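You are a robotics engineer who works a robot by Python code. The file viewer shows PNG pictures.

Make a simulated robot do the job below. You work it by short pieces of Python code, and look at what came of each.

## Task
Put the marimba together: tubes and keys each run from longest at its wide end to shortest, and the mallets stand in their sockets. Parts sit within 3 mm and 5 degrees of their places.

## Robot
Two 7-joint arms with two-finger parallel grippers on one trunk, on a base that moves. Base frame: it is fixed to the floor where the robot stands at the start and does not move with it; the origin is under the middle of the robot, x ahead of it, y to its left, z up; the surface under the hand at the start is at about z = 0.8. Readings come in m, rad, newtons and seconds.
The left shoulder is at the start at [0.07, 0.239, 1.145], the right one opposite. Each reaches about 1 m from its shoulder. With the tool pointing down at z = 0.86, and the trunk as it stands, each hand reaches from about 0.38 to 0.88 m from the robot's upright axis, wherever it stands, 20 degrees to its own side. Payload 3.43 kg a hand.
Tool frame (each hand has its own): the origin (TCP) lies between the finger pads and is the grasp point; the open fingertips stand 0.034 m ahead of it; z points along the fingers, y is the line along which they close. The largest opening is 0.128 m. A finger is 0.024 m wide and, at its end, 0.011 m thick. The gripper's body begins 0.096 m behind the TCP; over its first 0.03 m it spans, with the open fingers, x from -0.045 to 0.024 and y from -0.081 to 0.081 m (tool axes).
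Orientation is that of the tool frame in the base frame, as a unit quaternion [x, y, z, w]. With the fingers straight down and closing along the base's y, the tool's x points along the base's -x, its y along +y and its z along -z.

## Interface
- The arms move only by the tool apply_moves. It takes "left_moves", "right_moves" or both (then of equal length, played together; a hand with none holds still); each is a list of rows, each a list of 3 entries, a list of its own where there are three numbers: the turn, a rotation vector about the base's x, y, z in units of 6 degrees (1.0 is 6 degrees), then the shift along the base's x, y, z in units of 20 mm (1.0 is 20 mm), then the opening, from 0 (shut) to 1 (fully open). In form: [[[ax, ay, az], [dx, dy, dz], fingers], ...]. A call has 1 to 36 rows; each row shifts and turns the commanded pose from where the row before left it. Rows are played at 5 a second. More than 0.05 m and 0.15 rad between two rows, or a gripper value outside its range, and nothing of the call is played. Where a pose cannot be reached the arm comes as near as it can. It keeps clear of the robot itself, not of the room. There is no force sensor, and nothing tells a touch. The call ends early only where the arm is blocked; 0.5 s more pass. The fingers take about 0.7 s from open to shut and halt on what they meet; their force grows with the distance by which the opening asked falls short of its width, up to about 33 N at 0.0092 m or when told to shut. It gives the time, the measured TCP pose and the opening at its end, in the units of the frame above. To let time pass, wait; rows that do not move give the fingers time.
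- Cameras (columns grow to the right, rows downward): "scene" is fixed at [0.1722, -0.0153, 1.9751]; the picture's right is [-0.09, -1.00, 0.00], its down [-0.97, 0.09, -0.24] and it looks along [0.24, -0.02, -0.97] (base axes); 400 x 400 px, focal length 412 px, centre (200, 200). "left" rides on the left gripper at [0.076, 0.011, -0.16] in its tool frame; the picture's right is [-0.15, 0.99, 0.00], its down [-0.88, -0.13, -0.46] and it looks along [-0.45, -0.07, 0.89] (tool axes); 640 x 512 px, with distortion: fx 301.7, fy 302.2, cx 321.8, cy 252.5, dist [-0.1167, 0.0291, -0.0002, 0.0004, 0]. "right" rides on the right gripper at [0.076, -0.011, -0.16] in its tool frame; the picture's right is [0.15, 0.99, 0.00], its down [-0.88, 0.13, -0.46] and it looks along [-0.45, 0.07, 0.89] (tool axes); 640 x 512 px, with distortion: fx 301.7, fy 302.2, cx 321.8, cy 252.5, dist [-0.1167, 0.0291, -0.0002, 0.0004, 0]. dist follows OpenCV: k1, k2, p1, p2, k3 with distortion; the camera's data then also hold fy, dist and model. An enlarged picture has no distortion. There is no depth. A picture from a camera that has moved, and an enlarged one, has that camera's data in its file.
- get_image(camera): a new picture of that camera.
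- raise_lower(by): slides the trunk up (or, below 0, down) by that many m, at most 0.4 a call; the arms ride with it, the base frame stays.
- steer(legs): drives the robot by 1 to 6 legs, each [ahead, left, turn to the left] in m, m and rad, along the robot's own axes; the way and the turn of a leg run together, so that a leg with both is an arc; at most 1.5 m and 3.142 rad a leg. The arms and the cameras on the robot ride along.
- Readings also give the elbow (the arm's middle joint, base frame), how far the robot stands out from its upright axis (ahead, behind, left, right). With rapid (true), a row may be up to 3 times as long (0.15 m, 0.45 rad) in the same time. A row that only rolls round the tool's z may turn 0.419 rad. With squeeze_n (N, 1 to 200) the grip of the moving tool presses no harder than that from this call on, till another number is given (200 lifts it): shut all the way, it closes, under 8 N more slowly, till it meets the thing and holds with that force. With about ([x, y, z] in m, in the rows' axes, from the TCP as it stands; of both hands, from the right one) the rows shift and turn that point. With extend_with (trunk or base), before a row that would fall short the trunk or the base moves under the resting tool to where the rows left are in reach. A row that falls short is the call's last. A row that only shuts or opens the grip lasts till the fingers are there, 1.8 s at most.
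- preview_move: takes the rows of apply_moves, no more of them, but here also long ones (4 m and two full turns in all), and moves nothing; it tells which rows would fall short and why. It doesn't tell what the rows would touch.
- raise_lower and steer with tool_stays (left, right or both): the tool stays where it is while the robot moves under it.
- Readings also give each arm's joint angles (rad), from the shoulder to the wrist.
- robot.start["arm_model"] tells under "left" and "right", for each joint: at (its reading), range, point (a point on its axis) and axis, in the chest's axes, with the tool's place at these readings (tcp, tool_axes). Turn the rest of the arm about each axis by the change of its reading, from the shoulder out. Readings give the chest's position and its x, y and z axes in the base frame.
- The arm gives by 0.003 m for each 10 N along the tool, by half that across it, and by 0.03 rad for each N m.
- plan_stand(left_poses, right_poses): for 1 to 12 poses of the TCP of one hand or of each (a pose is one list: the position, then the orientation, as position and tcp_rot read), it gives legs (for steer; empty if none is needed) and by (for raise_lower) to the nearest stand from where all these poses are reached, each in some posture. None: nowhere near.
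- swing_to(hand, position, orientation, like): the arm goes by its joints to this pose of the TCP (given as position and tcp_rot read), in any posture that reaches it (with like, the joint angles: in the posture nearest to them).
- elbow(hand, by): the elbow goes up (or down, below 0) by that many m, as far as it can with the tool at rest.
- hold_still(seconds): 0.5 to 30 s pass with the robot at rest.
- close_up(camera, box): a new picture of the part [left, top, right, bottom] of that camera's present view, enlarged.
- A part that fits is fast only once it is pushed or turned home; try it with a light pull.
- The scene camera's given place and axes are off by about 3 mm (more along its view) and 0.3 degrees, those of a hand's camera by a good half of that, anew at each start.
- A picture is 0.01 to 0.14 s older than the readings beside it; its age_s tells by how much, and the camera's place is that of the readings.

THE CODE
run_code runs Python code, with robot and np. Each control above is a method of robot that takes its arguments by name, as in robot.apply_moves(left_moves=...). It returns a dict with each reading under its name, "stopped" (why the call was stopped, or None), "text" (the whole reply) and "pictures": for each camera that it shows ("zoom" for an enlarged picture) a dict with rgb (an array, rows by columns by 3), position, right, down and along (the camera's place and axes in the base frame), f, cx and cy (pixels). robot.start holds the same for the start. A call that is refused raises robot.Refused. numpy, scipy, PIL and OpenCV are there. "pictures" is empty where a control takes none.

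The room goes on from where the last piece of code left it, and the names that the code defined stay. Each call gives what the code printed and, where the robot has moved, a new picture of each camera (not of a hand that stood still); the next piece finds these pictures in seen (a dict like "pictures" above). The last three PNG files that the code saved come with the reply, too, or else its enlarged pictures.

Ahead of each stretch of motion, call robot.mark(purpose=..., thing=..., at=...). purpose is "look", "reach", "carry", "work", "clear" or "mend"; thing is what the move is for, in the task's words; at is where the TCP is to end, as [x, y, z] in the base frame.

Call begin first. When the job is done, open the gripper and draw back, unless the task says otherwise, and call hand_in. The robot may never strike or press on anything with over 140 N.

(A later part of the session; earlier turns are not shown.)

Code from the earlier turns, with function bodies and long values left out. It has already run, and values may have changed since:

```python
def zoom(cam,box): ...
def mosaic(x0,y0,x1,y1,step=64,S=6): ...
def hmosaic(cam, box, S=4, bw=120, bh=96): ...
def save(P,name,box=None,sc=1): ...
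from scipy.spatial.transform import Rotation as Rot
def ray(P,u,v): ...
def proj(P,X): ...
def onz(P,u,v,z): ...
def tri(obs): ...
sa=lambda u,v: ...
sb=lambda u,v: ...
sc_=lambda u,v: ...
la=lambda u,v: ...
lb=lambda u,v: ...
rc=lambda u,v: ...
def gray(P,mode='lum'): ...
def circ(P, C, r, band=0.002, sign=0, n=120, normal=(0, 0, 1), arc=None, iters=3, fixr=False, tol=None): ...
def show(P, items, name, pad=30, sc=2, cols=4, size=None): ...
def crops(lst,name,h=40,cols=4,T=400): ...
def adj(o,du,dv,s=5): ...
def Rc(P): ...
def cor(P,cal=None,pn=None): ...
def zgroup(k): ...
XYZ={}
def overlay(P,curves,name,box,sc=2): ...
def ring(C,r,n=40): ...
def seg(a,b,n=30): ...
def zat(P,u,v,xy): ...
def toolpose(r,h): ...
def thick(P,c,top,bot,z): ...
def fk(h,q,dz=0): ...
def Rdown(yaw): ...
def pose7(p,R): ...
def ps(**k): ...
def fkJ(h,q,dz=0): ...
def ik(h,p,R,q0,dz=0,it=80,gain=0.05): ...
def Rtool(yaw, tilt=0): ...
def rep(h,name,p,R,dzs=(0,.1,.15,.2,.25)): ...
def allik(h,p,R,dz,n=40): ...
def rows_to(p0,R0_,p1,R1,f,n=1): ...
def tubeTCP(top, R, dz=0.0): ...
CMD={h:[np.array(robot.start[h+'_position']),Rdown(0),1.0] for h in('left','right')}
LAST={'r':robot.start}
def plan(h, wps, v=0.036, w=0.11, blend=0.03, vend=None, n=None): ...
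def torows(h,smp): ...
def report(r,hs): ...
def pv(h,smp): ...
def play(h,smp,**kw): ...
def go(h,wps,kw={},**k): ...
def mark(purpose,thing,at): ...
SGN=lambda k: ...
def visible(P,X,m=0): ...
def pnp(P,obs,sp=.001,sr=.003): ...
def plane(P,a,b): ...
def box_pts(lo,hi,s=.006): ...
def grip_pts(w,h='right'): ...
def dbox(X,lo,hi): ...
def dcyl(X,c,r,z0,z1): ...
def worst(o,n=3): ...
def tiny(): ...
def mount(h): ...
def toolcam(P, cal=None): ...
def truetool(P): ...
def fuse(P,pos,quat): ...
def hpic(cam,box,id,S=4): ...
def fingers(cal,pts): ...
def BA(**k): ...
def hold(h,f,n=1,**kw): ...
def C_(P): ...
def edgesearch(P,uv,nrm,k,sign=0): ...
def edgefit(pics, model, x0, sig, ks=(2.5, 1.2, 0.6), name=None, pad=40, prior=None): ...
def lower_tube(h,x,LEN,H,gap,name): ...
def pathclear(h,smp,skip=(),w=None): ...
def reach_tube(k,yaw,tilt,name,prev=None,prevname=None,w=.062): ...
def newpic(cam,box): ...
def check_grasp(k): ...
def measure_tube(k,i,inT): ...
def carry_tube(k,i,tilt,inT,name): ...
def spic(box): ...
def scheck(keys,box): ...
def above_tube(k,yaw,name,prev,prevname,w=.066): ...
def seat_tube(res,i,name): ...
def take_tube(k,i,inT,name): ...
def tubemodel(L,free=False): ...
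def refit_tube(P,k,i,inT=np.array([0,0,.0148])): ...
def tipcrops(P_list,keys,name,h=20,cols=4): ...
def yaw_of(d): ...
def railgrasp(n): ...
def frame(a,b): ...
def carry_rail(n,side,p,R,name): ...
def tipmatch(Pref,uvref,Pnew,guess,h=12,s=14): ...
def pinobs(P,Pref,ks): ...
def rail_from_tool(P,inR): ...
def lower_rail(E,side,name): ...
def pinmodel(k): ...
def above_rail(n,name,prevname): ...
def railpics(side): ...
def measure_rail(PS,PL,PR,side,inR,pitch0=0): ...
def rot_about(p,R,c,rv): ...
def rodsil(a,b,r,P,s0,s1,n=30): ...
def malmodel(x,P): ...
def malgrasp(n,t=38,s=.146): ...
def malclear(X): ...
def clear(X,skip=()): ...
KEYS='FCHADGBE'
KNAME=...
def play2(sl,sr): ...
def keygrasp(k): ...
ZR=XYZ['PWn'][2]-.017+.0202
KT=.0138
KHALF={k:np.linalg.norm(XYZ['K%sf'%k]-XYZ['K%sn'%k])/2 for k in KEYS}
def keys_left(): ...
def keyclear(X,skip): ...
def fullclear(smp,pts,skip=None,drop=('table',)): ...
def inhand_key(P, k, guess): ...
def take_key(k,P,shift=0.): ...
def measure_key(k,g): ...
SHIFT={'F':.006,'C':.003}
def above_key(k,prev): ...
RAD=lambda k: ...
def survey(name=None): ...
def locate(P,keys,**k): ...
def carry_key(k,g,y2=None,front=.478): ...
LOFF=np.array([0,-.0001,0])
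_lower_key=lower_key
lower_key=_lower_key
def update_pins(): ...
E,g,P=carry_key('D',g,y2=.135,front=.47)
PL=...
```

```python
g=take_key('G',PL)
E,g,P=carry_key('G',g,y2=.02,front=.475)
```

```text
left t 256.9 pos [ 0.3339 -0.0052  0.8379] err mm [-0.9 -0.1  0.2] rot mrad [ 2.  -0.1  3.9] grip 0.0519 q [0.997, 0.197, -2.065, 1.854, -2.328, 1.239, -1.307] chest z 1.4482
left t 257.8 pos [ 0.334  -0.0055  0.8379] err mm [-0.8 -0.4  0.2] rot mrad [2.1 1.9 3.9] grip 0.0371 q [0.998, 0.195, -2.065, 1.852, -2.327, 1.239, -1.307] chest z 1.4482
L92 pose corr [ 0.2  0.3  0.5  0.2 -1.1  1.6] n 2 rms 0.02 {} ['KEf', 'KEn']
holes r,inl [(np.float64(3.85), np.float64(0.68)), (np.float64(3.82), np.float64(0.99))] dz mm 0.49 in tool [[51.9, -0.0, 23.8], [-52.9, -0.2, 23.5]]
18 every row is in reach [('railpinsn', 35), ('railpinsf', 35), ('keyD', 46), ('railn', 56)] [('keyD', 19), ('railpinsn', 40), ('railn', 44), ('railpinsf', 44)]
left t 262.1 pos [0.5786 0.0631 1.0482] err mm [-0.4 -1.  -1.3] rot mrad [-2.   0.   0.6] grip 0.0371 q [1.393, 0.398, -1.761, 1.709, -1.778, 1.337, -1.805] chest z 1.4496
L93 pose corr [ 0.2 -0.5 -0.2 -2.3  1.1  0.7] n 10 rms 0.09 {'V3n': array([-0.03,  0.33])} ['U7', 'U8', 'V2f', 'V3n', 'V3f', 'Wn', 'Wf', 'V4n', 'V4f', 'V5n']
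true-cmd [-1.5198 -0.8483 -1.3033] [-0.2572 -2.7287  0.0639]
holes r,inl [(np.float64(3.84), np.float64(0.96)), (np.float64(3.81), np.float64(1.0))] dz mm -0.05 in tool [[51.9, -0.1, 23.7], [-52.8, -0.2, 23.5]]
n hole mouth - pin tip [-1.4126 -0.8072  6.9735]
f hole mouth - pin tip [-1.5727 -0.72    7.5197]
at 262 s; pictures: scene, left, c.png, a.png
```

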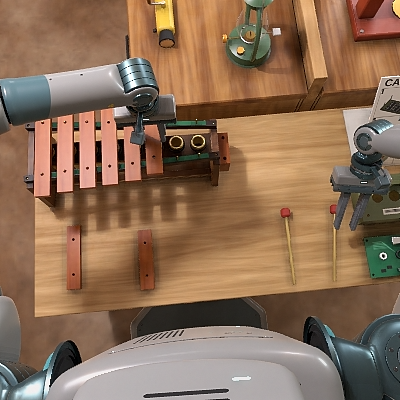

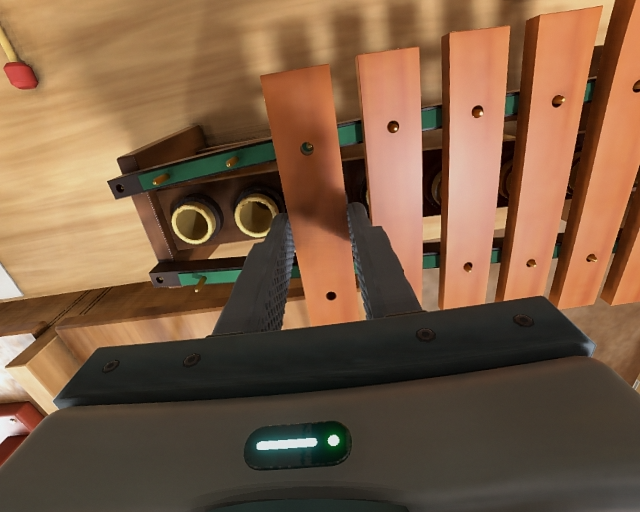

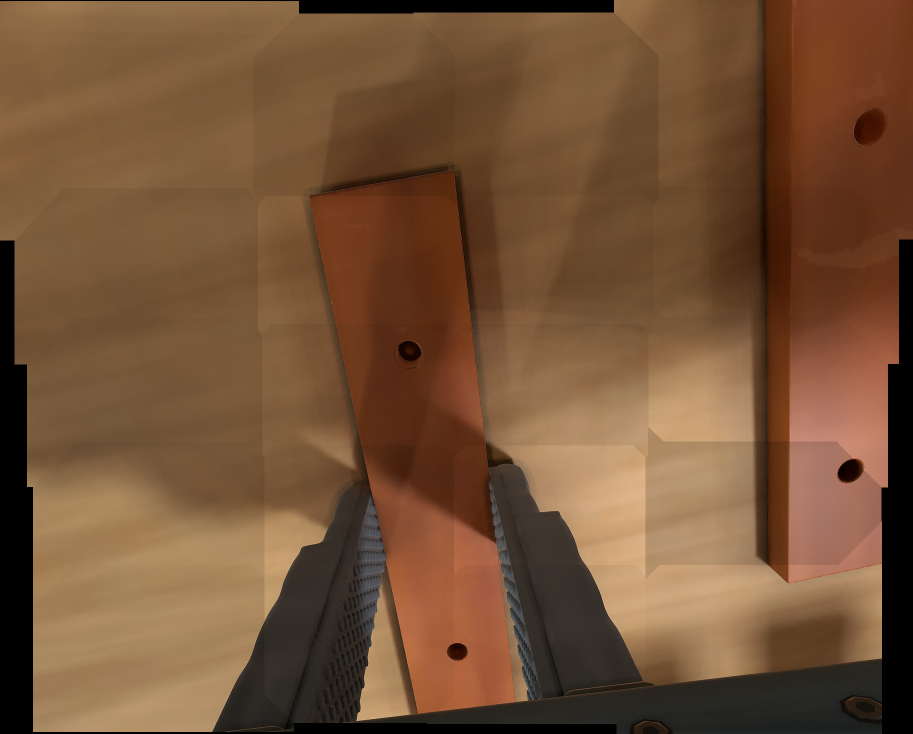

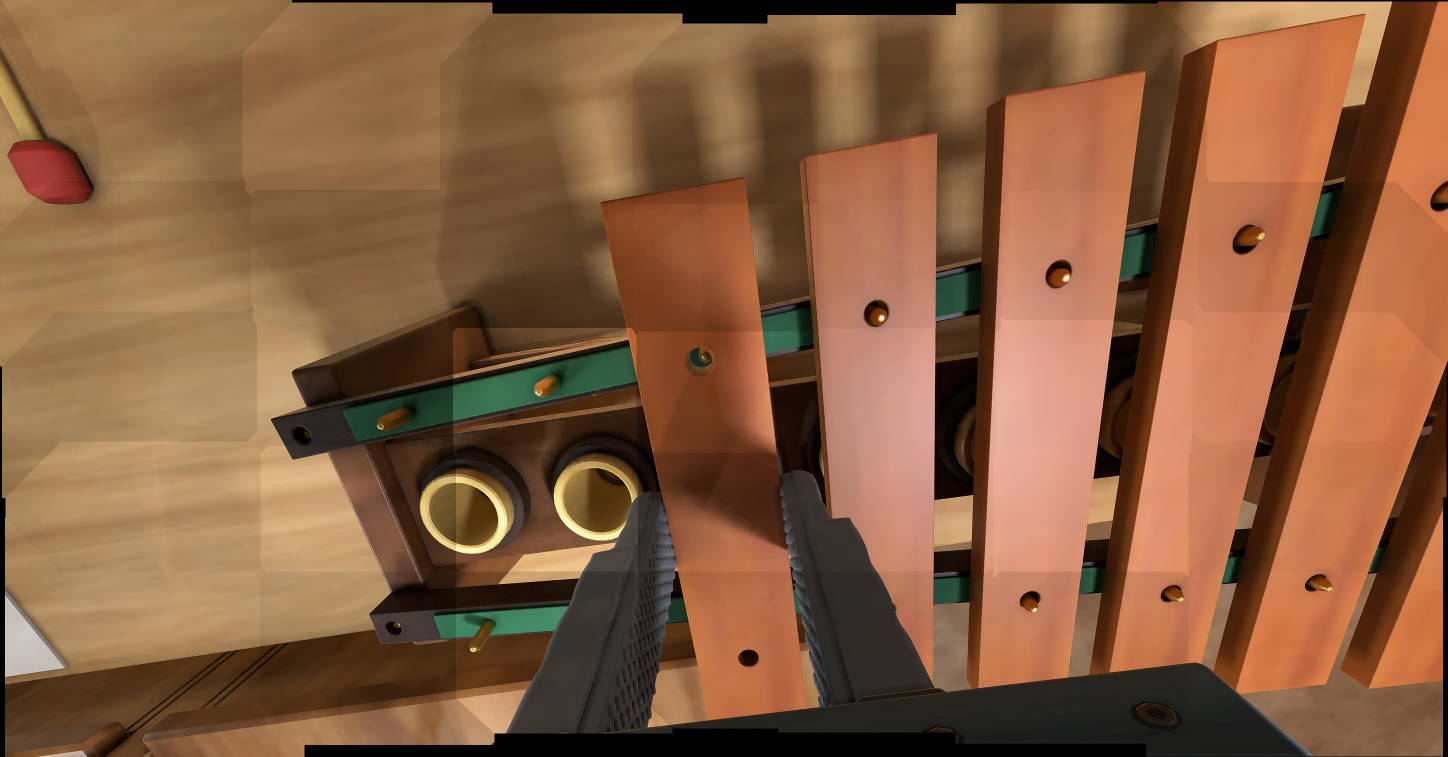

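```python
import inspect
print(E,g)
print(CMD)
survey('a.png')
```

```text
[array([0.5256, 0.0639, 1.0105]), array([0.6304, 0.0623, 1.0111])] [array([ 0.0519, -0.0001,  0.0237]), array([-0.0528, -0.0002,  0.0235])]
{'left': [array([0.579 , 0.0641, 1.0495]), array([[-0.9999,  0.0146,  0.    ],
       [ 0.0146,  0.9999,  0.    ],
       [ 0.    ,  0.    , -1.    ]]), 0.0], 'right': [array([ 0.35  , -0.418 ,  0.9217]), array([[-0.7776,  0.1618, -0.6075],
       [ 0.1275,  0.9868,  0.0996],
       [ 0.6157,  0.    , -0.788 ]]), 0.234375]}
{'V1n': ([-0.2, 0.3], 0.81), 'V1f': ([-0.5, 0.6], 0.82), 'V2n': ([0.7, -0.1], 0.82), 'V2f': ([0.4, -0.2], 0.86), 'V3n': ([1.0, 0.1], 0.88), 'V3f': ([0.7, 0.1], 0.86), 'V4n': ([-1.0, 0.5], 0.78), 'V4f': ([-1.1, 0.8], 0.78), 'V5n': ([-0.9, -0.2], 0.78), 'V5f': ([-0.9, 0.4], 0.24), 'Wn': ([-0.2, -0.4], 1.0), 'Wf': ([-0.4, 0.2], 1.0)}
at 262 s; pictures: a.png
```

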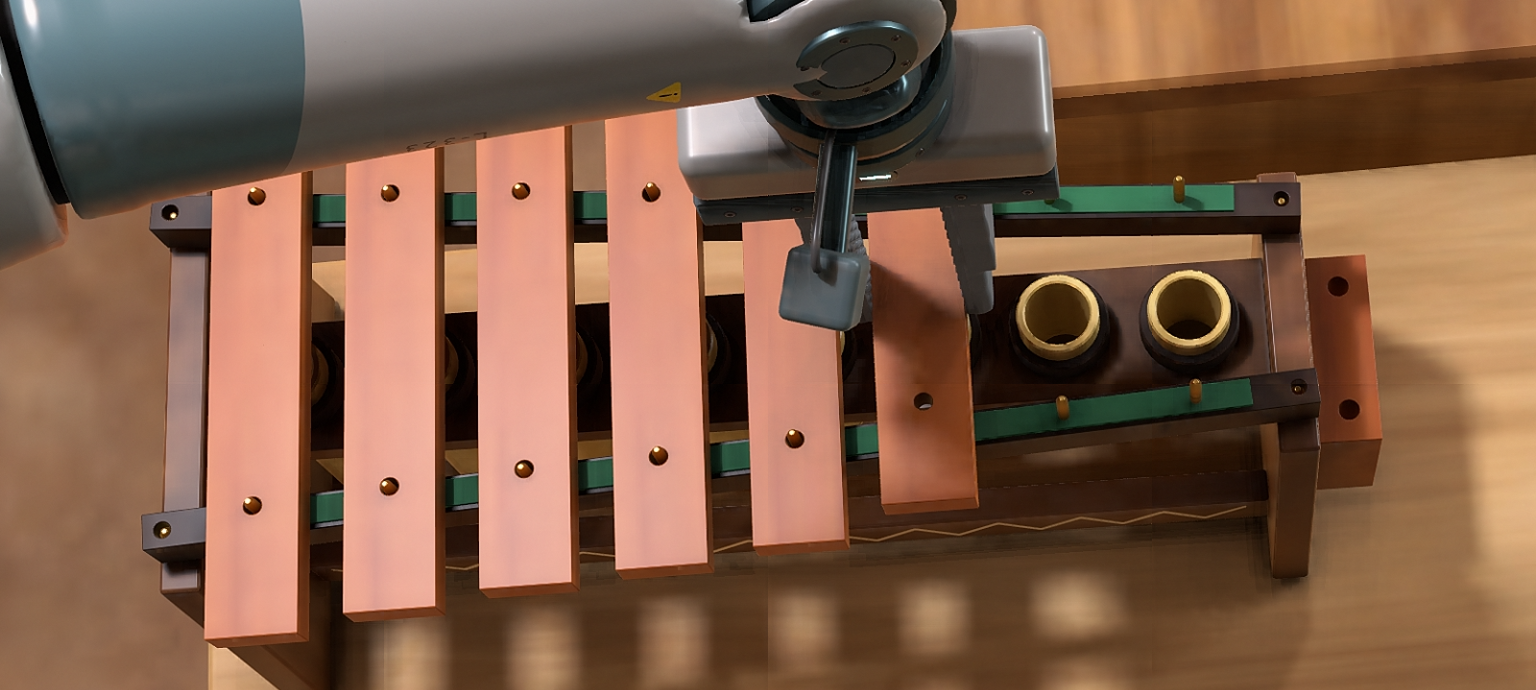

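```python
if lower_key('G',E,g):
    PL=above_key('B','G');survey();update_pins()
```

```text
corr [ 1.4926  0.7636 -7.2466] -0.8075696588603913
left t 264.3 pos [0.5803 0.0633 1.0218] err mm [-0.2 -1.5 -0.7] rot mrad [-2.   0.   1.1] grip 0.0371 q [1.37, 0.386, -1.796, 1.67, -1.798, 1.293, -1.819] chest z 1.4475
L95 pose corr [ 0.6 -0.6 -0.8 -1.8  1.1  0.5] n 10 rms 0.11 {'V3n': array([-0.03,  0.43])} ['U7', 'U8', 'V2f', 'V3n', 'V3f', 'Wn', 'Wf', 'V4n', 'V4f', 'V5n']
seated mouth - tip [[0.5, 0.1, -19.3], [0.4, 0.3, -18.8]]
left t 265.0 pos [0.5805 0.0633 1.0219] err mm [ 0.  -1.5 -0.6] rot mrad [0.  2.  1.1] grip 0.0448 q [1.37, 0.386, -1.796, 1.669, -1.796, 1.293, -1.82] chest z 1.4475
19 every row is in reach [('keyB', 26), ('railpinsn', 40), ('keyG', 44), ('keyD', 44)] 0.052
left t 269.5 pos [0.328  0.3275 0.8733] err mm [-1.1  0.5  0.3] rot mrad [-4.  -2.   4.2] grip 0.0523 q [1.023, 1.045, -2.056, 2.14, -2.447, 1.007, -1.719] chest z 1.4481
L96 pose corr [ 0.1  0.1 -0.  -0.2  0.1 -0.2] n 4 rms 0.04 {} ['KBf', 'KBn', 'KEf', 'KEn']
true-cmd [-1.4283  0.7853  0.145 ] [-4.0514 -1.869   4.1254]
{'V1n': ([-0.2, 0.3], 0.81), 'V1f': ([-0.5, 0.6], 0.83), 'V2n': ([0.7, -0.1], 0.82), 'V2f': ([0.4, -0.2], 0.86), 'V3n': ([1.0, 0.1], 0.92), 'V3f': ([0.7, 0.1], 0.86), 'V4n': ([-1.0, 0.5], 0.78), 'V4f': ([-1.1, 0.7], 0.76), 'V5n': ([-0.9, -0.2], 0.79), 'V5f': ([-1.1, -0.5], 0.83), 'V6n': ([0.7, 0.4], 0.97), 'V6f': ([0.7, 0.4], 0.9), 'Wn': ([-0.3, -0.3], 1.0), 'Wf': ([-0.4, 0.2], 1.0)}
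n pin 8 moved [ 0.01 -0.    0.  ]
f pin 8 moved [-0. -0.  0.]
at 269 s; pictures: scene, left, b.png, c.png, a.png
```

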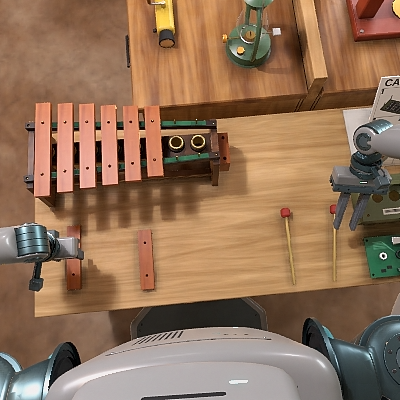

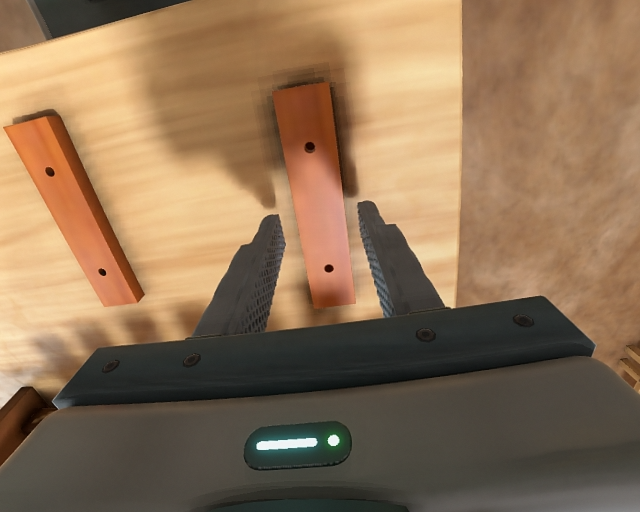

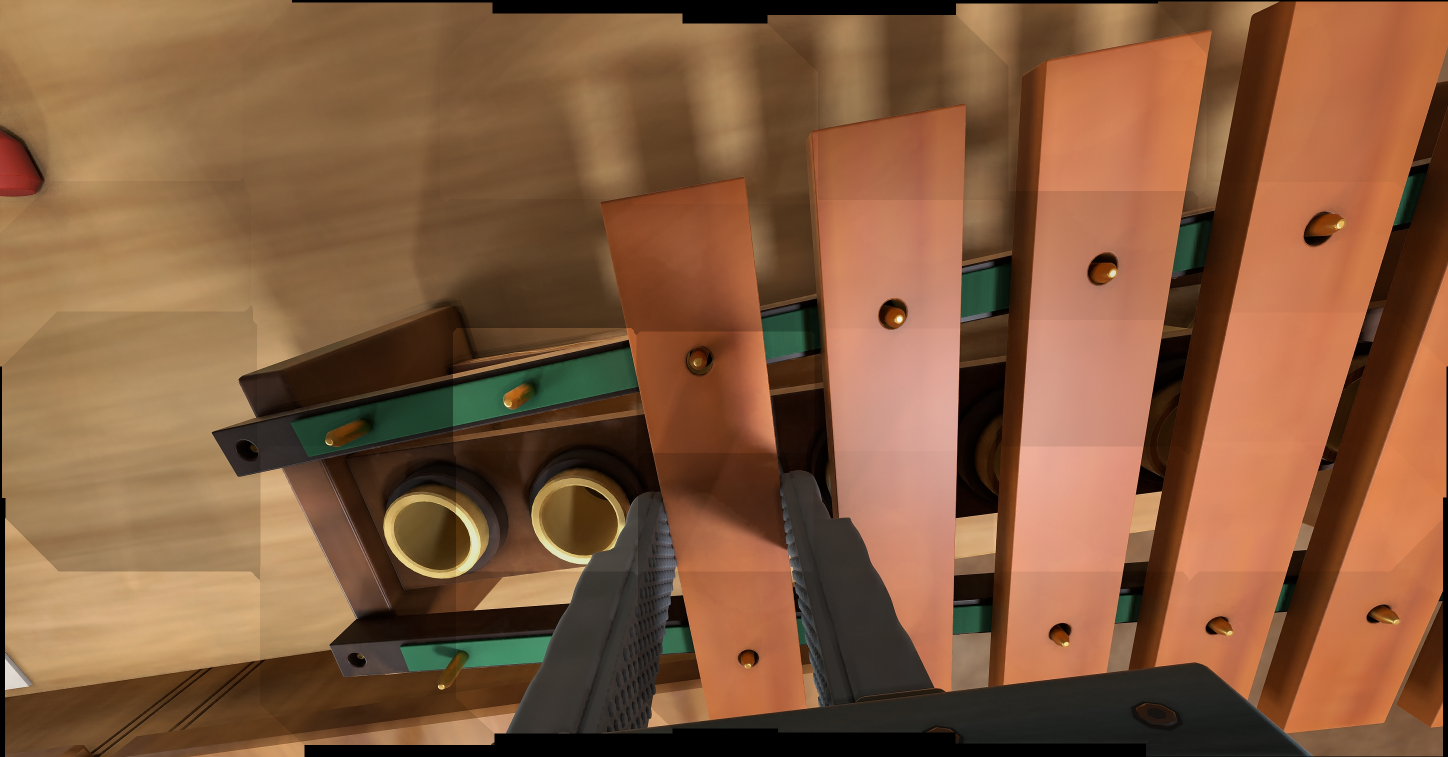

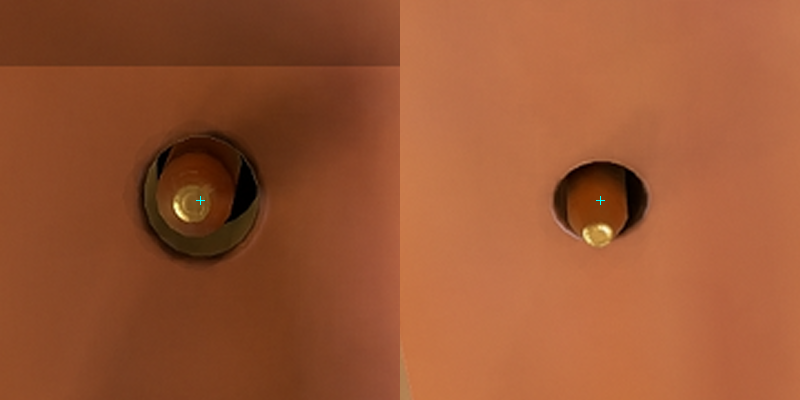

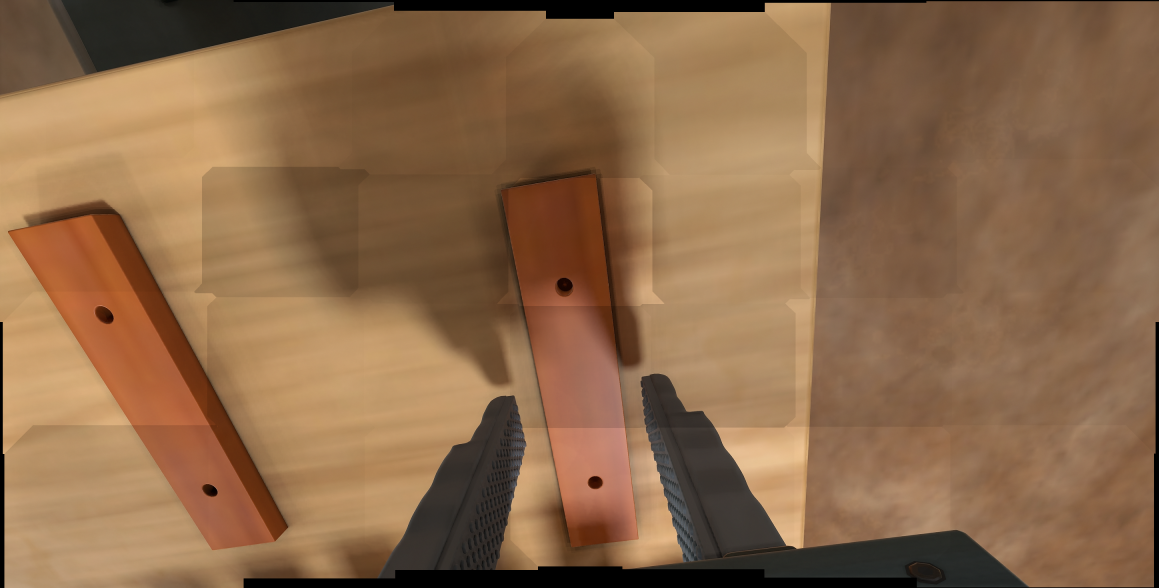

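```python
def dry_carry(k,y2,front):
    i=KEYS.index(k)+1;L=KHALF[k]/.552
    pG,RG=keygrasp(k);gg=[RG.T@(XYZ['K%s%s'%(k,e)]-pG) for e in 'nf']
    ct,Rt=frame(XYZ['Q%dn'%i],XYZ['Q%df'%i])
    gc=(gg[0]+gg[1])/2;gc[2]=.0236
    Rp=Rdown(yaw_of(Rt[:,0]));pH=ct+[0,0,KT+.0085]-Rp@gc-LOFF
    old=list(CMD['left']);CMD['left']=[pG,RG,0.]
    try:
        p0,R0_=pG,RG;zc=pH[2]+.028;x2=max(p0[0],front-L)
        wps=[(p0+[0,0,.05],R0_,None),([x2,y2,zc],Rp,None),([pH[0],pH[1],zc],Rp,None),(pH,Rp,None)]
        smp=plan('left',wps,blend=.028,v=.034,vend=4)
    finally: CMD['left']=old
    X=box_pts([-L,-.019,0],[L,.019,KT])+gc
    print(k,y2,front,len(smp),fullclear(smp[1:-3],X,k),fullclear(smp[2:],grip_pts(.038),k))
    print(pv('left',smp))
    return smp
for y2,fr in((.2,.44),(.15,.45),(.2,.455)):
    s=dry_carry('B',y2,fr)
print(KHALF,SHIFT)
save(seen['scene'] if False else spic([0,90,256,205]),'a.png',sc=.6)
```

```text
B 0.2 0.44 21 [('keyC', 34), ('keyH', 35), ('railpinsn', 36), ('railpinsf', 36)] [('keyG', 19), ('railpinsn', 40), ('railpinsf', 41), ('railn', 42)]
every row is in reach
B 0.15 0.45 21 [('keyH', 29), ('keyA', 32), ('railpinsn', 36), ('railpinsf', 36)] [('keyG', 19), ('railpinsn', 39), ('railpinsf', 41), ('railn', 42)]
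every row is in reach
B 0.2 0.455 21 [('keyH', 23), ('keyC', 24), ('keyA', 31), ('railpinsn', 36)] [('keyG', 19), ('railpinsn', 40), ('railpinsf', 41), ('railn', 42)]
every row is in reach
{'F': np.float64(0.06896961932209777), 'C': np.float64(0.06566377678812978), 'H': np.float64(0.06235784270578991), 'A': np.float64(0.05902595192885883), 'D': np.float64(0.05573541463134855), 'G': np.float64(0.052398992608725985), 'B': np.float64(0.04911477641706271), 'E': np.float64(0.045786528870435696)} {'F': 0.006, 'C': 0.003}
at 269 s; pictures: scene, a.png
```

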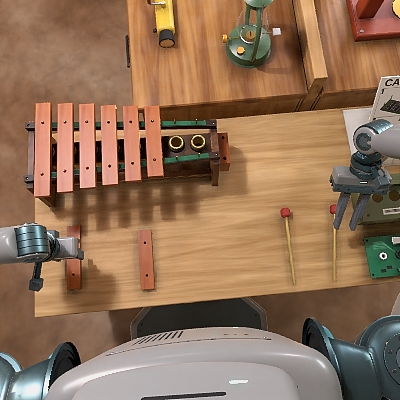

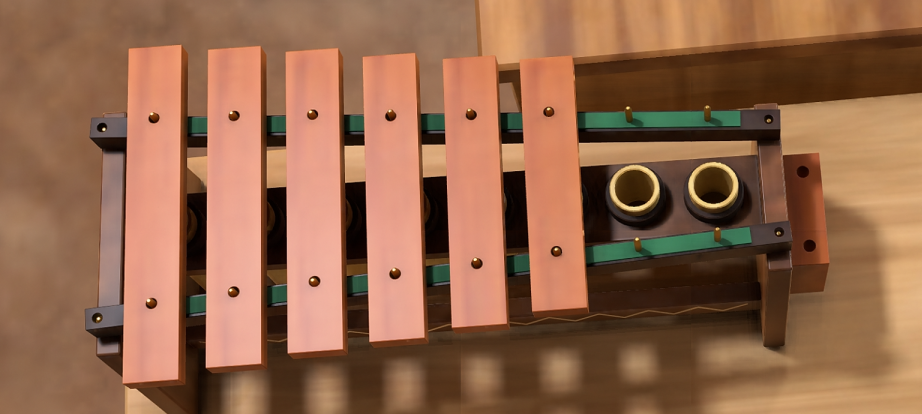

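```python
g=take_key('B',PL); E,g,P=carry_key('B',g,y2=.19,front=.44)
```

```text
left t 270.9 pos [0.3299 0.3259 0.8365] err mm [-0.7 -0.3 -0.4] rot mrad [-4.  -2.   2.2] grip 0.0523 q [0.963, 0.993, -2.051, 2.044, -2.478, 0.956, -1.71] chest z 1.4481
left t 271.4 pos [0.3299 0.3259 0.8366] err mm [-0.7 -0.3 -0.3] rot mrad [-4.   0.   2.2] grip 0.0367 q [0.963, 0.993, -2.051, 2.044, -2.478, 0.956, -1.71] chest z 1.4481
holes r,inl [(np.float64(3.31), np.float64(0.53)), (np.float64(3.86), np.float64(1.0))] dz mm -3.0 in tool [[51.6, 1.1, 20.0], [-46.6, -0.0, 20.0]]
Traceback (most recent call last):
  File "code86", line 1, in <module>
    g=take_key('B',PL); E,g,P=carry_key('B',g,y2=.19,front=.44)
  File "code71", line 46, in take_key
    g,items=inhand_key(P,k,g);save(P,'c.png',sc=.5)
            ~~~~~~~~~~^^^^^^^
  File "code71", line 35, in inhand_key
    assert min(u[2] for u in uv)>.5 and abs(dz)<.0025
           ^^^^^^^^^^^^^^^^^^^^^^^^^^^^^^^^^^^^^^^^^^
AssertionError
at 271 s; pictures: scene, left, 2442_zoom.png, 2443_zoom.png, 2444_zoom.png
```

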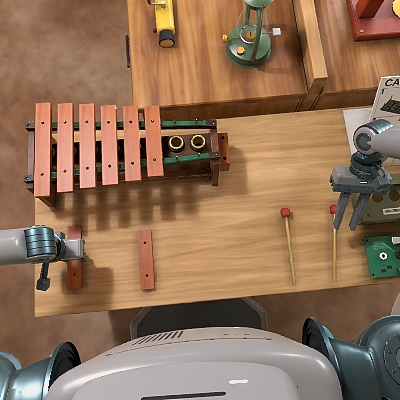

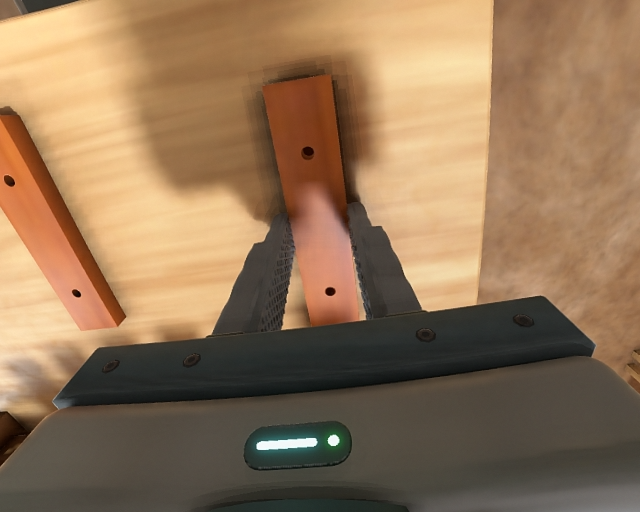

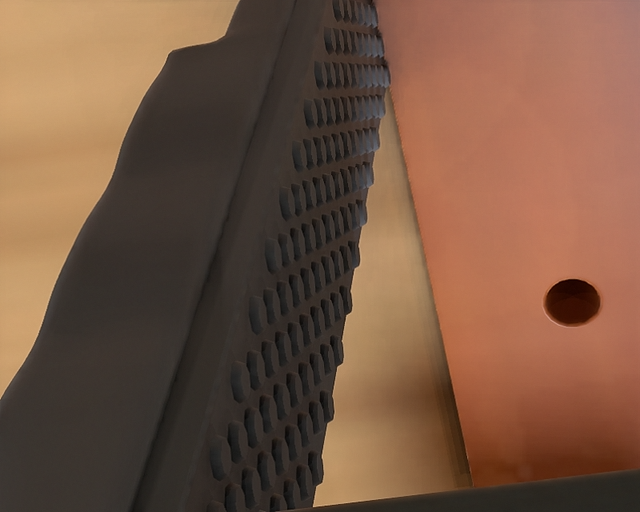

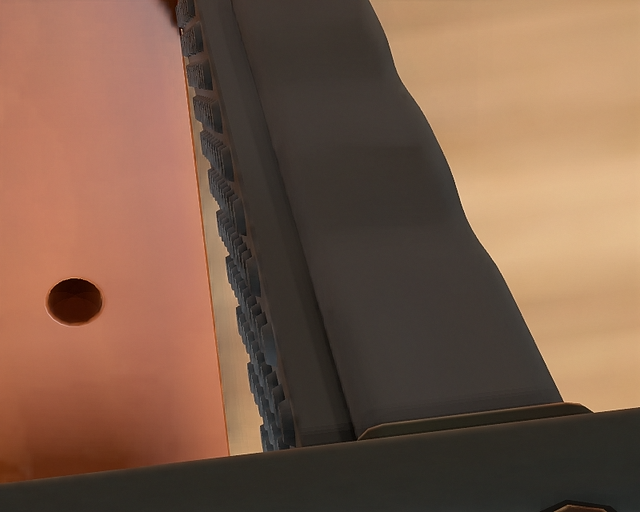

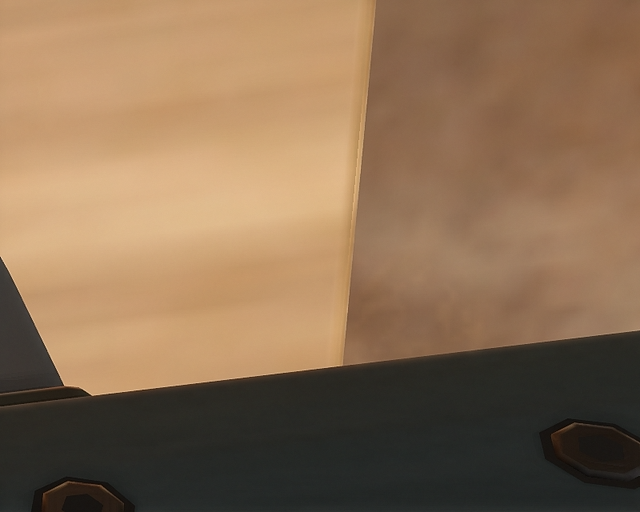

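```python
P=newpic('left',[130,0,530,330])
p,R=truetool(P) if 'cor' in P else (np.array(LAST['r']['left_position']),Rot.from_quat(LAST['r']['left_tcp_rot']).as_matrix()) if 'left_tcp_rot' in LAST['r'] else (None,None)
print(LAST['r'].keys())
g0=[np.array([KHALF['B'],0,.0235]),np.array([-KHALF['B'],0,.0235])]
crops([(P,*proj(toolcam(P),x)) for x in g0],'c.png',h=90,cols=2)
```

```text
dict_keys(['stopped', 'text', 'time_s', 'left_position', 'left_tcp_rot', 'left_grip_width', 'left_joint angles', 'left_elbow', 'right_position', 'right_tcp_rot', 'right_grip_width', 'right_joint angles', 'right_elbow', "left joints allow a turn about the tool's z of", 'trunk travel left (down, up)', 'robot x, y, heading', 'stands out', 'chest position', 'chest axes', 'pictures'])
at 271 s; pictures: c.png
```

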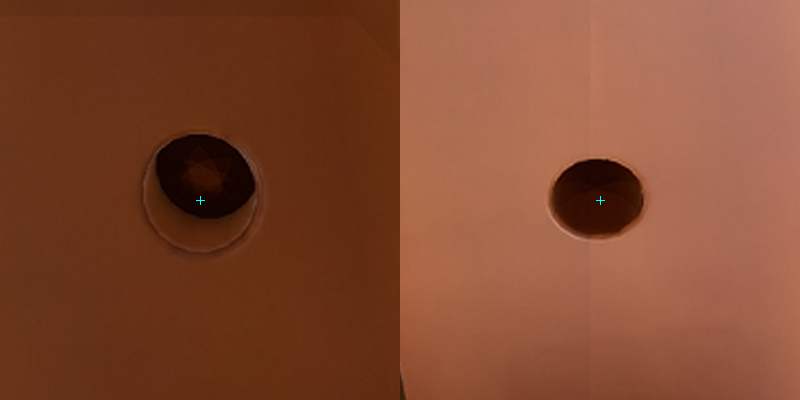

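```python
T=toolcam(P)
uvn=proj(T,g0[0])+np.array([0.5,-7.5])/2.222;uvf=proj(T,g0[1])+np.array([-3,-2])/2.222
for z in(.022,.023,.0235,.024):
    a,b=onz(T,*uvn,z),onz(T,*uvf,z);print(z,a*1000,b*1000,np.linalg.norm(a-b)*1000,2*KHALF['B']*1000)
g=[onz(T,*uvn,.023),onz(T,*uvf,.023)]
E,g,P=carry_key('B',g,y2=.19,front=.44)
```

```text
0.022 [49.7888  0.2107 22.    ] [-47.8583  -0.115   22.    ] 97.64758869174153 98.22955283412541
0.023 [49.6453  0.1452 23.    ] [-48.5413  -0.1822  23.    ] 98.1871857039862 98.22955283412541
0.0235 [49.5736  0.1124 23.5   ] [-48.8829  -0.2159  23.5   ] 98.45698421010852 98.22955283412541
0.024 [49.5018  0.0797 24.    ] [-49.2244  -0.2495  24.    ] 98.72678271623083 98.22955283412541
21 every row is in reach [('keyH', 35), ('railpinsn', 36), ('railpinsf', 36), ('keyC', 36)] [('keyG', 18), ('railpinsn', 39), ('railpinsf', 40), ('railf', 41)]
left t 276.1 pos [0.5794 0.0068 1.0495] err mm [ 0.6 -1.2  0.6] rot mrad [-4.   0.  -3.6] grip 0.0367 q [1.363, 0.279, -1.719, 1.628, -1.791, 1.375, -1.772] chest z 1.4488
L102 pose corr [-0.1 -0.4 -0.3 -1.   1.  -0.3] n 9 rms 0.06 {} ['U8', 'V3f', 'Wn', 'Wf', 'V4n', 'V4f', 'V5n', 'V5f', 'V6n']
true-cmd [-0.8639 -1.3027  0.4594] [-3.0397 -1.1558 -2.8727]
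holes r,inl [(np.float64(3.85), np.float64(0.97)), (np.float64(3.8), np.float64(1.0))] dz mm 0.5 in tool [[49.4, -0.1, 23.5], [-48.9, -0.2, 23.5]]
n hole mouth - pin tip [-0.5146 -1.3895  8.4052]
f hole mouth - pin tip [-0.5431 -1.4886  8.5233]
at 276 s; pictures: scene, left, a.png
```

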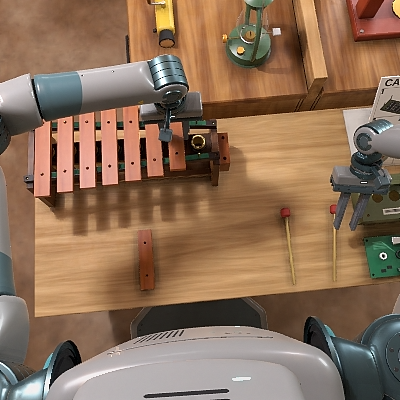

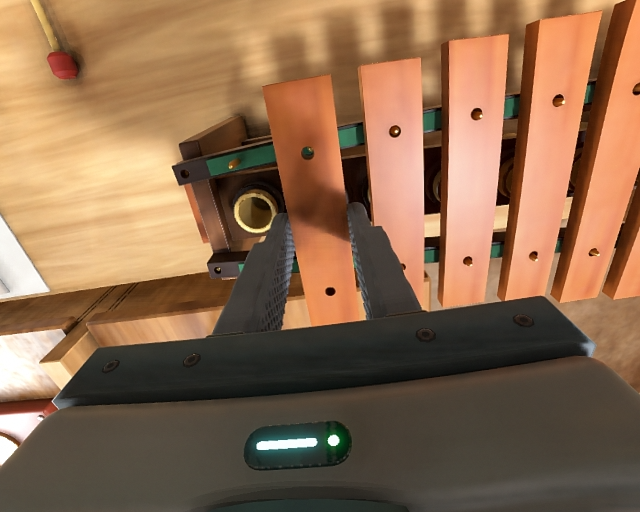

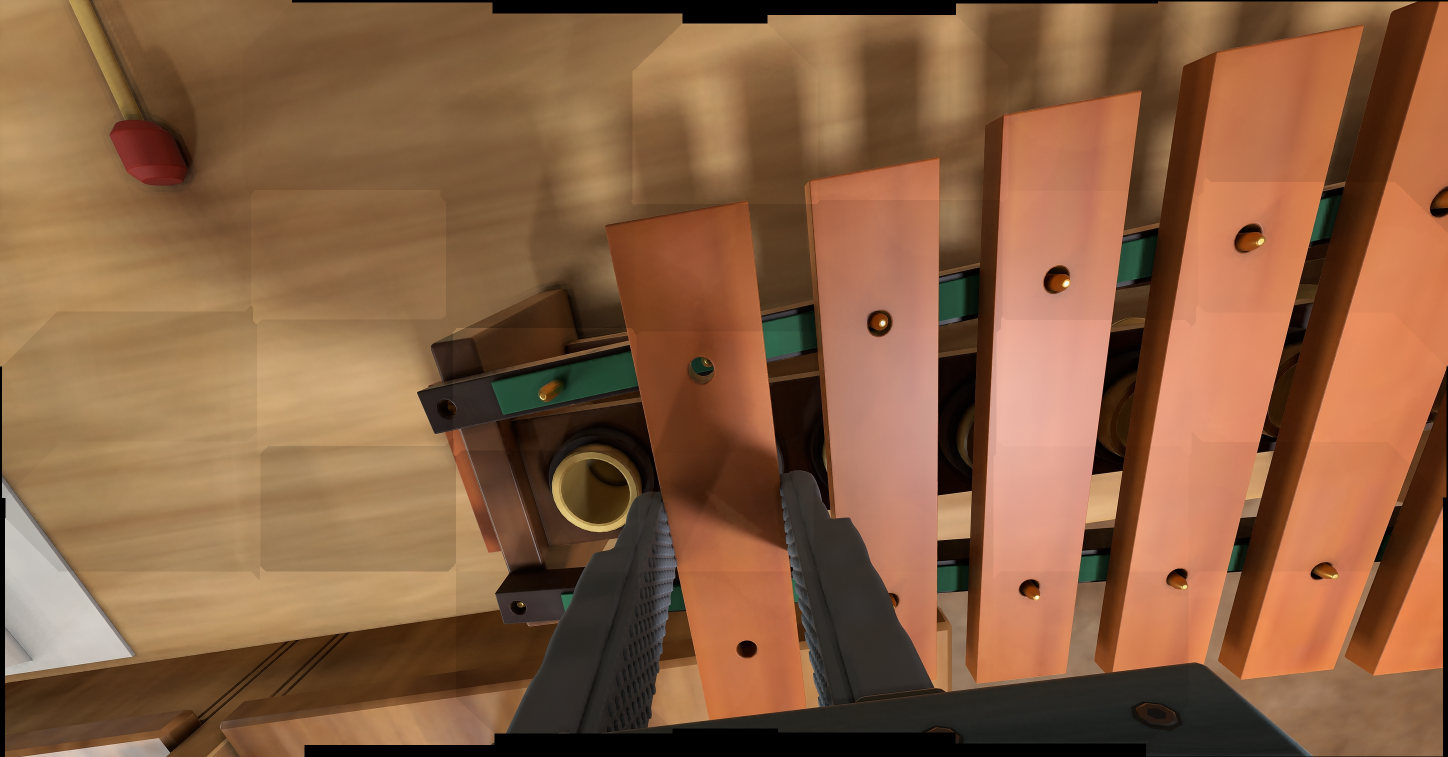

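```python
if lower_key('B',E,g):
    PL=above_key('E','B');survey();update_pins()
    for y2,fr in((.06,.47),(.03,.48)):s=dry_carry('E',y2,fr)
```

```text
corr [ 0.5289  1.4391 -8.4642] 1.012858065921634
left t 278.2 pos [0.5795 0.0067 1.0216] err mm [ 0.2 -2.7  1. ] rot mrad [-4.  -2.  -4.4] grip 0.0367 q [1.325, 0.272, -1.738, 1.593, -1.824, 1.342, -1.787] chest z 1.4488
L103 pose corr [ 0.5 -0.4 -0.2  0.3  1.6 -0.2] n 9 rms 0.06 {} ['U8', 'V3f', 'Wn', 'Wf', 'V4n', 'V4f', 'V5n', 'V5f', 'V6n']
seated mouth - tip [[-0.2, -0.7, -20.0], [-0.2, -0.8, -19.8]]
left t 279.1 pos [0.5778 0.0071 1.0204] err mm [-1.5 -2.3 -0.2] rot mrad [-4.   0.   5.6] grip 0.045 q [1.323, 0.272, -1.738, 1.593, -1.824, 1.342, -1.778] chest z 1.4488
17 every row is in reach [('keyE', 26), ('railpinsn', 38), ('keyB', 42), ('keyG', 42)] 0.052
left t 283.0 pos [0.3014 0.1237 0.8735] err mm [-2.7 -1.2  0.5] rot mrad [ 4.   2.  -4.1] grip 0.0522 q [0.969, 0.538, -2.04, 2.162, -2.468, 1.319, -1.267] chest z 1.4492
L104 pose corr [ 0.   0.6 -0.  -1.3  0.1  0. ] n 1 rms 0.01 {} ['KEf']
true-cmd [-2.1975 -1.5072  0.5809] [ 3.9967  1.0213 -4.2296]
{'V1n': ([-0.2, 0.3], 0.81), 'V1f': ([-0.5, 0.6], 0.83), 'V2n': ([0.7, -0.1], 0.82), 'V2f': ([0.4, -0.2], 0.85), 'V3n': ([1.0, 0.1], 0.88), 'V3f': ([0.7, 0.1], 0.86), 'V4n': ([-1.0, 0.5], 0.76), 'V4f': ([-1.1, 0.8], 0.79), 'V5n': ([-0.9, -0.2], 0.79), 'V5f': ([-1.1, -0.4], 0.83), 'V6n': ([0.7, 0.4], 0.96), 'V6f': ([0.7, 0.4], 0.92), 'V7n': ([-0.3, -0.4], 0.86), 'V7f': ([-0.3, -0.6], 0.82), 'Wn': ([-0.3, -0.3], 1.0), 'Wf': ([-0.3, 0.2], 1.0)}
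n pin 8 moved [-0.01  0.    0.  ]
f pin 8 moved [0. 0. 0.]
E 0.06 0.47 19 [('keyD', 29), ('keyG', 31), ('railpinsf', 35), ('railpinsn', 35)] [('keyB', 19), ('railpinsn', 38), ('railpinsf', 38), ('railn', 40)]
every row is in reach
E 0.03 0.48 18 [('keyG', 23), ('keyB', 29), ('railpinsf', 36), ('railpinsn', 36)] [('keyB', 19), ('railpinsn', 38), ('railpinsf', 38), ('railn', 40)]
every row is in reach
at 283 s; pictures: scene, left, b.png, c.png, a.png
```

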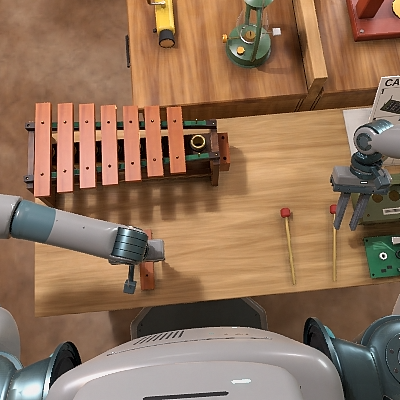

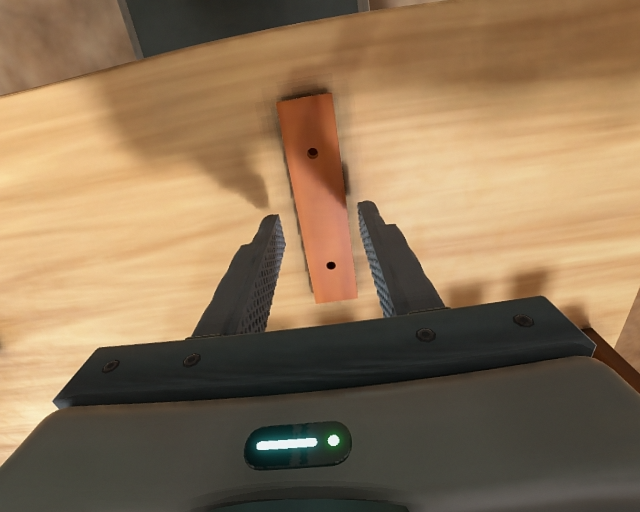

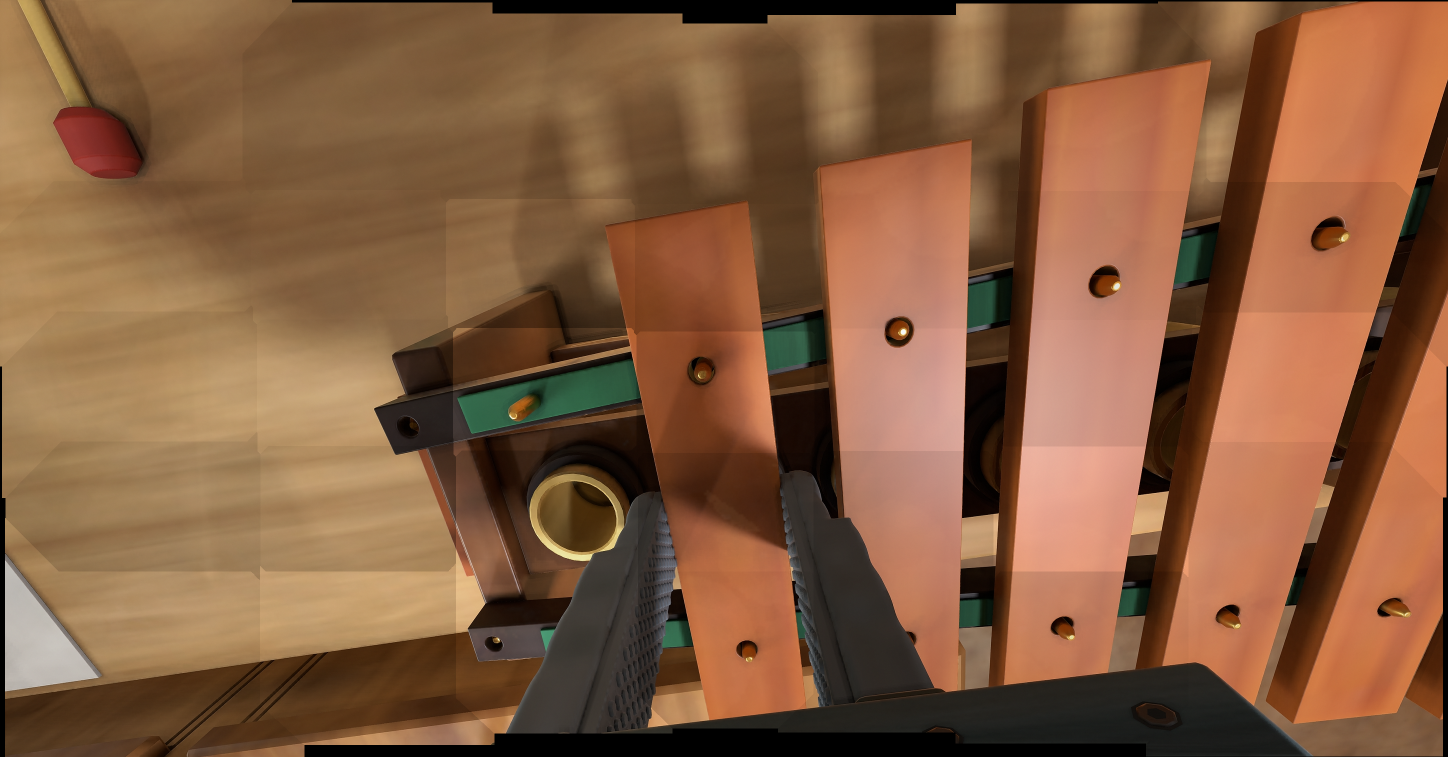

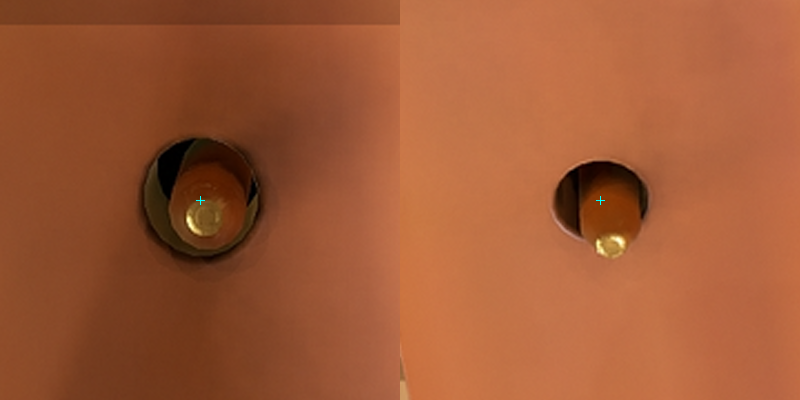

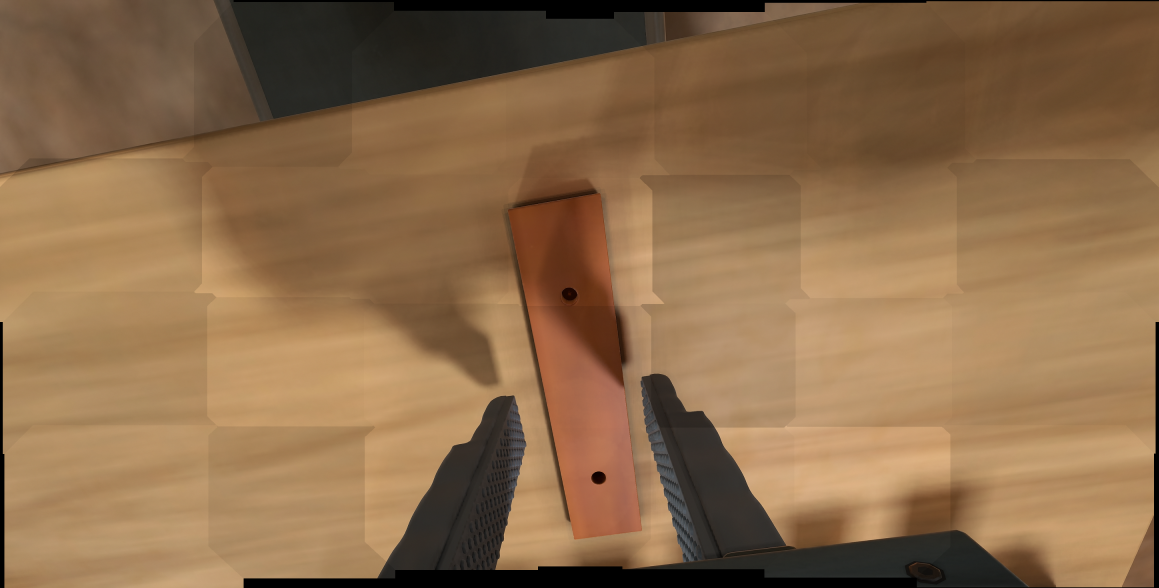

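```python
k='E';p,R=truetool(PL);p0,R0_,_=CMD['left']
pG,RG=keygrasp(k);pG=pG-(p-p0)
mark('reach',KNAME[k],pG);r=go('left',[([pG[0],pG[1],p0[2]-.012],R0_,None),(pG,R0_,None)],v=.013,blend=.005)
assert abs(r['left_position'][2]-pG[2])<.004
r=hold('left',0.);assert .034<r['left_grip_width']<.040
P=newpic('left',[130,0,530,330]);gray(P);T=toolcam(P)
C,r_,inl=circ(T,[-KHALF[k],0,.023],.0038,.003,sign=1,n=72,fixr=True,iters=4);C,r_,inl=circ(T,C,.0038,.0008,sign=1,n=72,tol=.00015)
print('far hole',C*1000,r_,inl);assert inl>.7 and np.linalg.norm(C[:2]-[-KHALF[k],0])<.004
g=[C+[2*KHALF[k],0.0002,0],C]
crops([(P,*proj(T,x)) for x in g],'c.png',h=90,cols=2)
E,g,P=carry_key('E',g,y2=.06,front=.47)
```

```text
left t 284.9 pos [0.3046 0.1249 0.8353] err mm [-1.7 -1.5 -1.1] rot mrad [ 4.  -0.  -4.1] grip 0.0522 q [0.925, 0.525, -2.054, 2.059, -2.501, 1.25, -1.3] chest z 1.4492
left t 285.6 pos [0.3045 0.1253 0.8356] err mm [-1.8 -1.1 -0.8] rot mrad [ 4.   2.  -2.1] grip 0.037 q [0.925, 0.527, -2.053, 2.059, -2.498, 1.25, -1.3] chest z 1.4492
far hole [-45.1024  -0.0582  23.    ] 0.003864342431232316 1.0
19 every row is in reach [('keyD', 29), ('keyG', 31), ('railpinsf', 35), ('railpinsn', 35)] [('keyB', 18), ('railpinsf', 37), ('railpinsn', 38), ('railf', 39)]
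left t 290.6 pos [ 0.5797 -0.0493  1.0482] err mm [ 2.  -1.2 -0.7] rot mrad [4. 2. 1.] grip 0.037 q [1.353, 0.152, -1.702, 1.524, -1.784, 1.4, -1.749] chest z 1.448
L108 pose corr [-0.9 -1.5 -0.7 -1.7 -1.   0.3] n 8 rms 0.08 {} ['Sf', 'Wn', 'V4f', 'V5n', 'V5f', 'V6n', 'V6f', 'V7n']
true-cmd [ 0.1353 -2.6131 -0.0973] [ 2.6269 -0.0796  0.301 ]
holes r,inl [(np.float64(3.85), np.float64(1.0)), (np.float64(3.83), np.float64(0.99))] dz mm -0.64 in tool [[47.0, -0.2, 22.4], [-44.6, 0.0, 22.4]]
n hole mouth - pin tip [-0.3485 -2.7483  9.0405]
f hole mouth - pin tip [-0.3387 -2.304   9.0453]
at 291 s; pictures: scene, left, c.png, a.png
```

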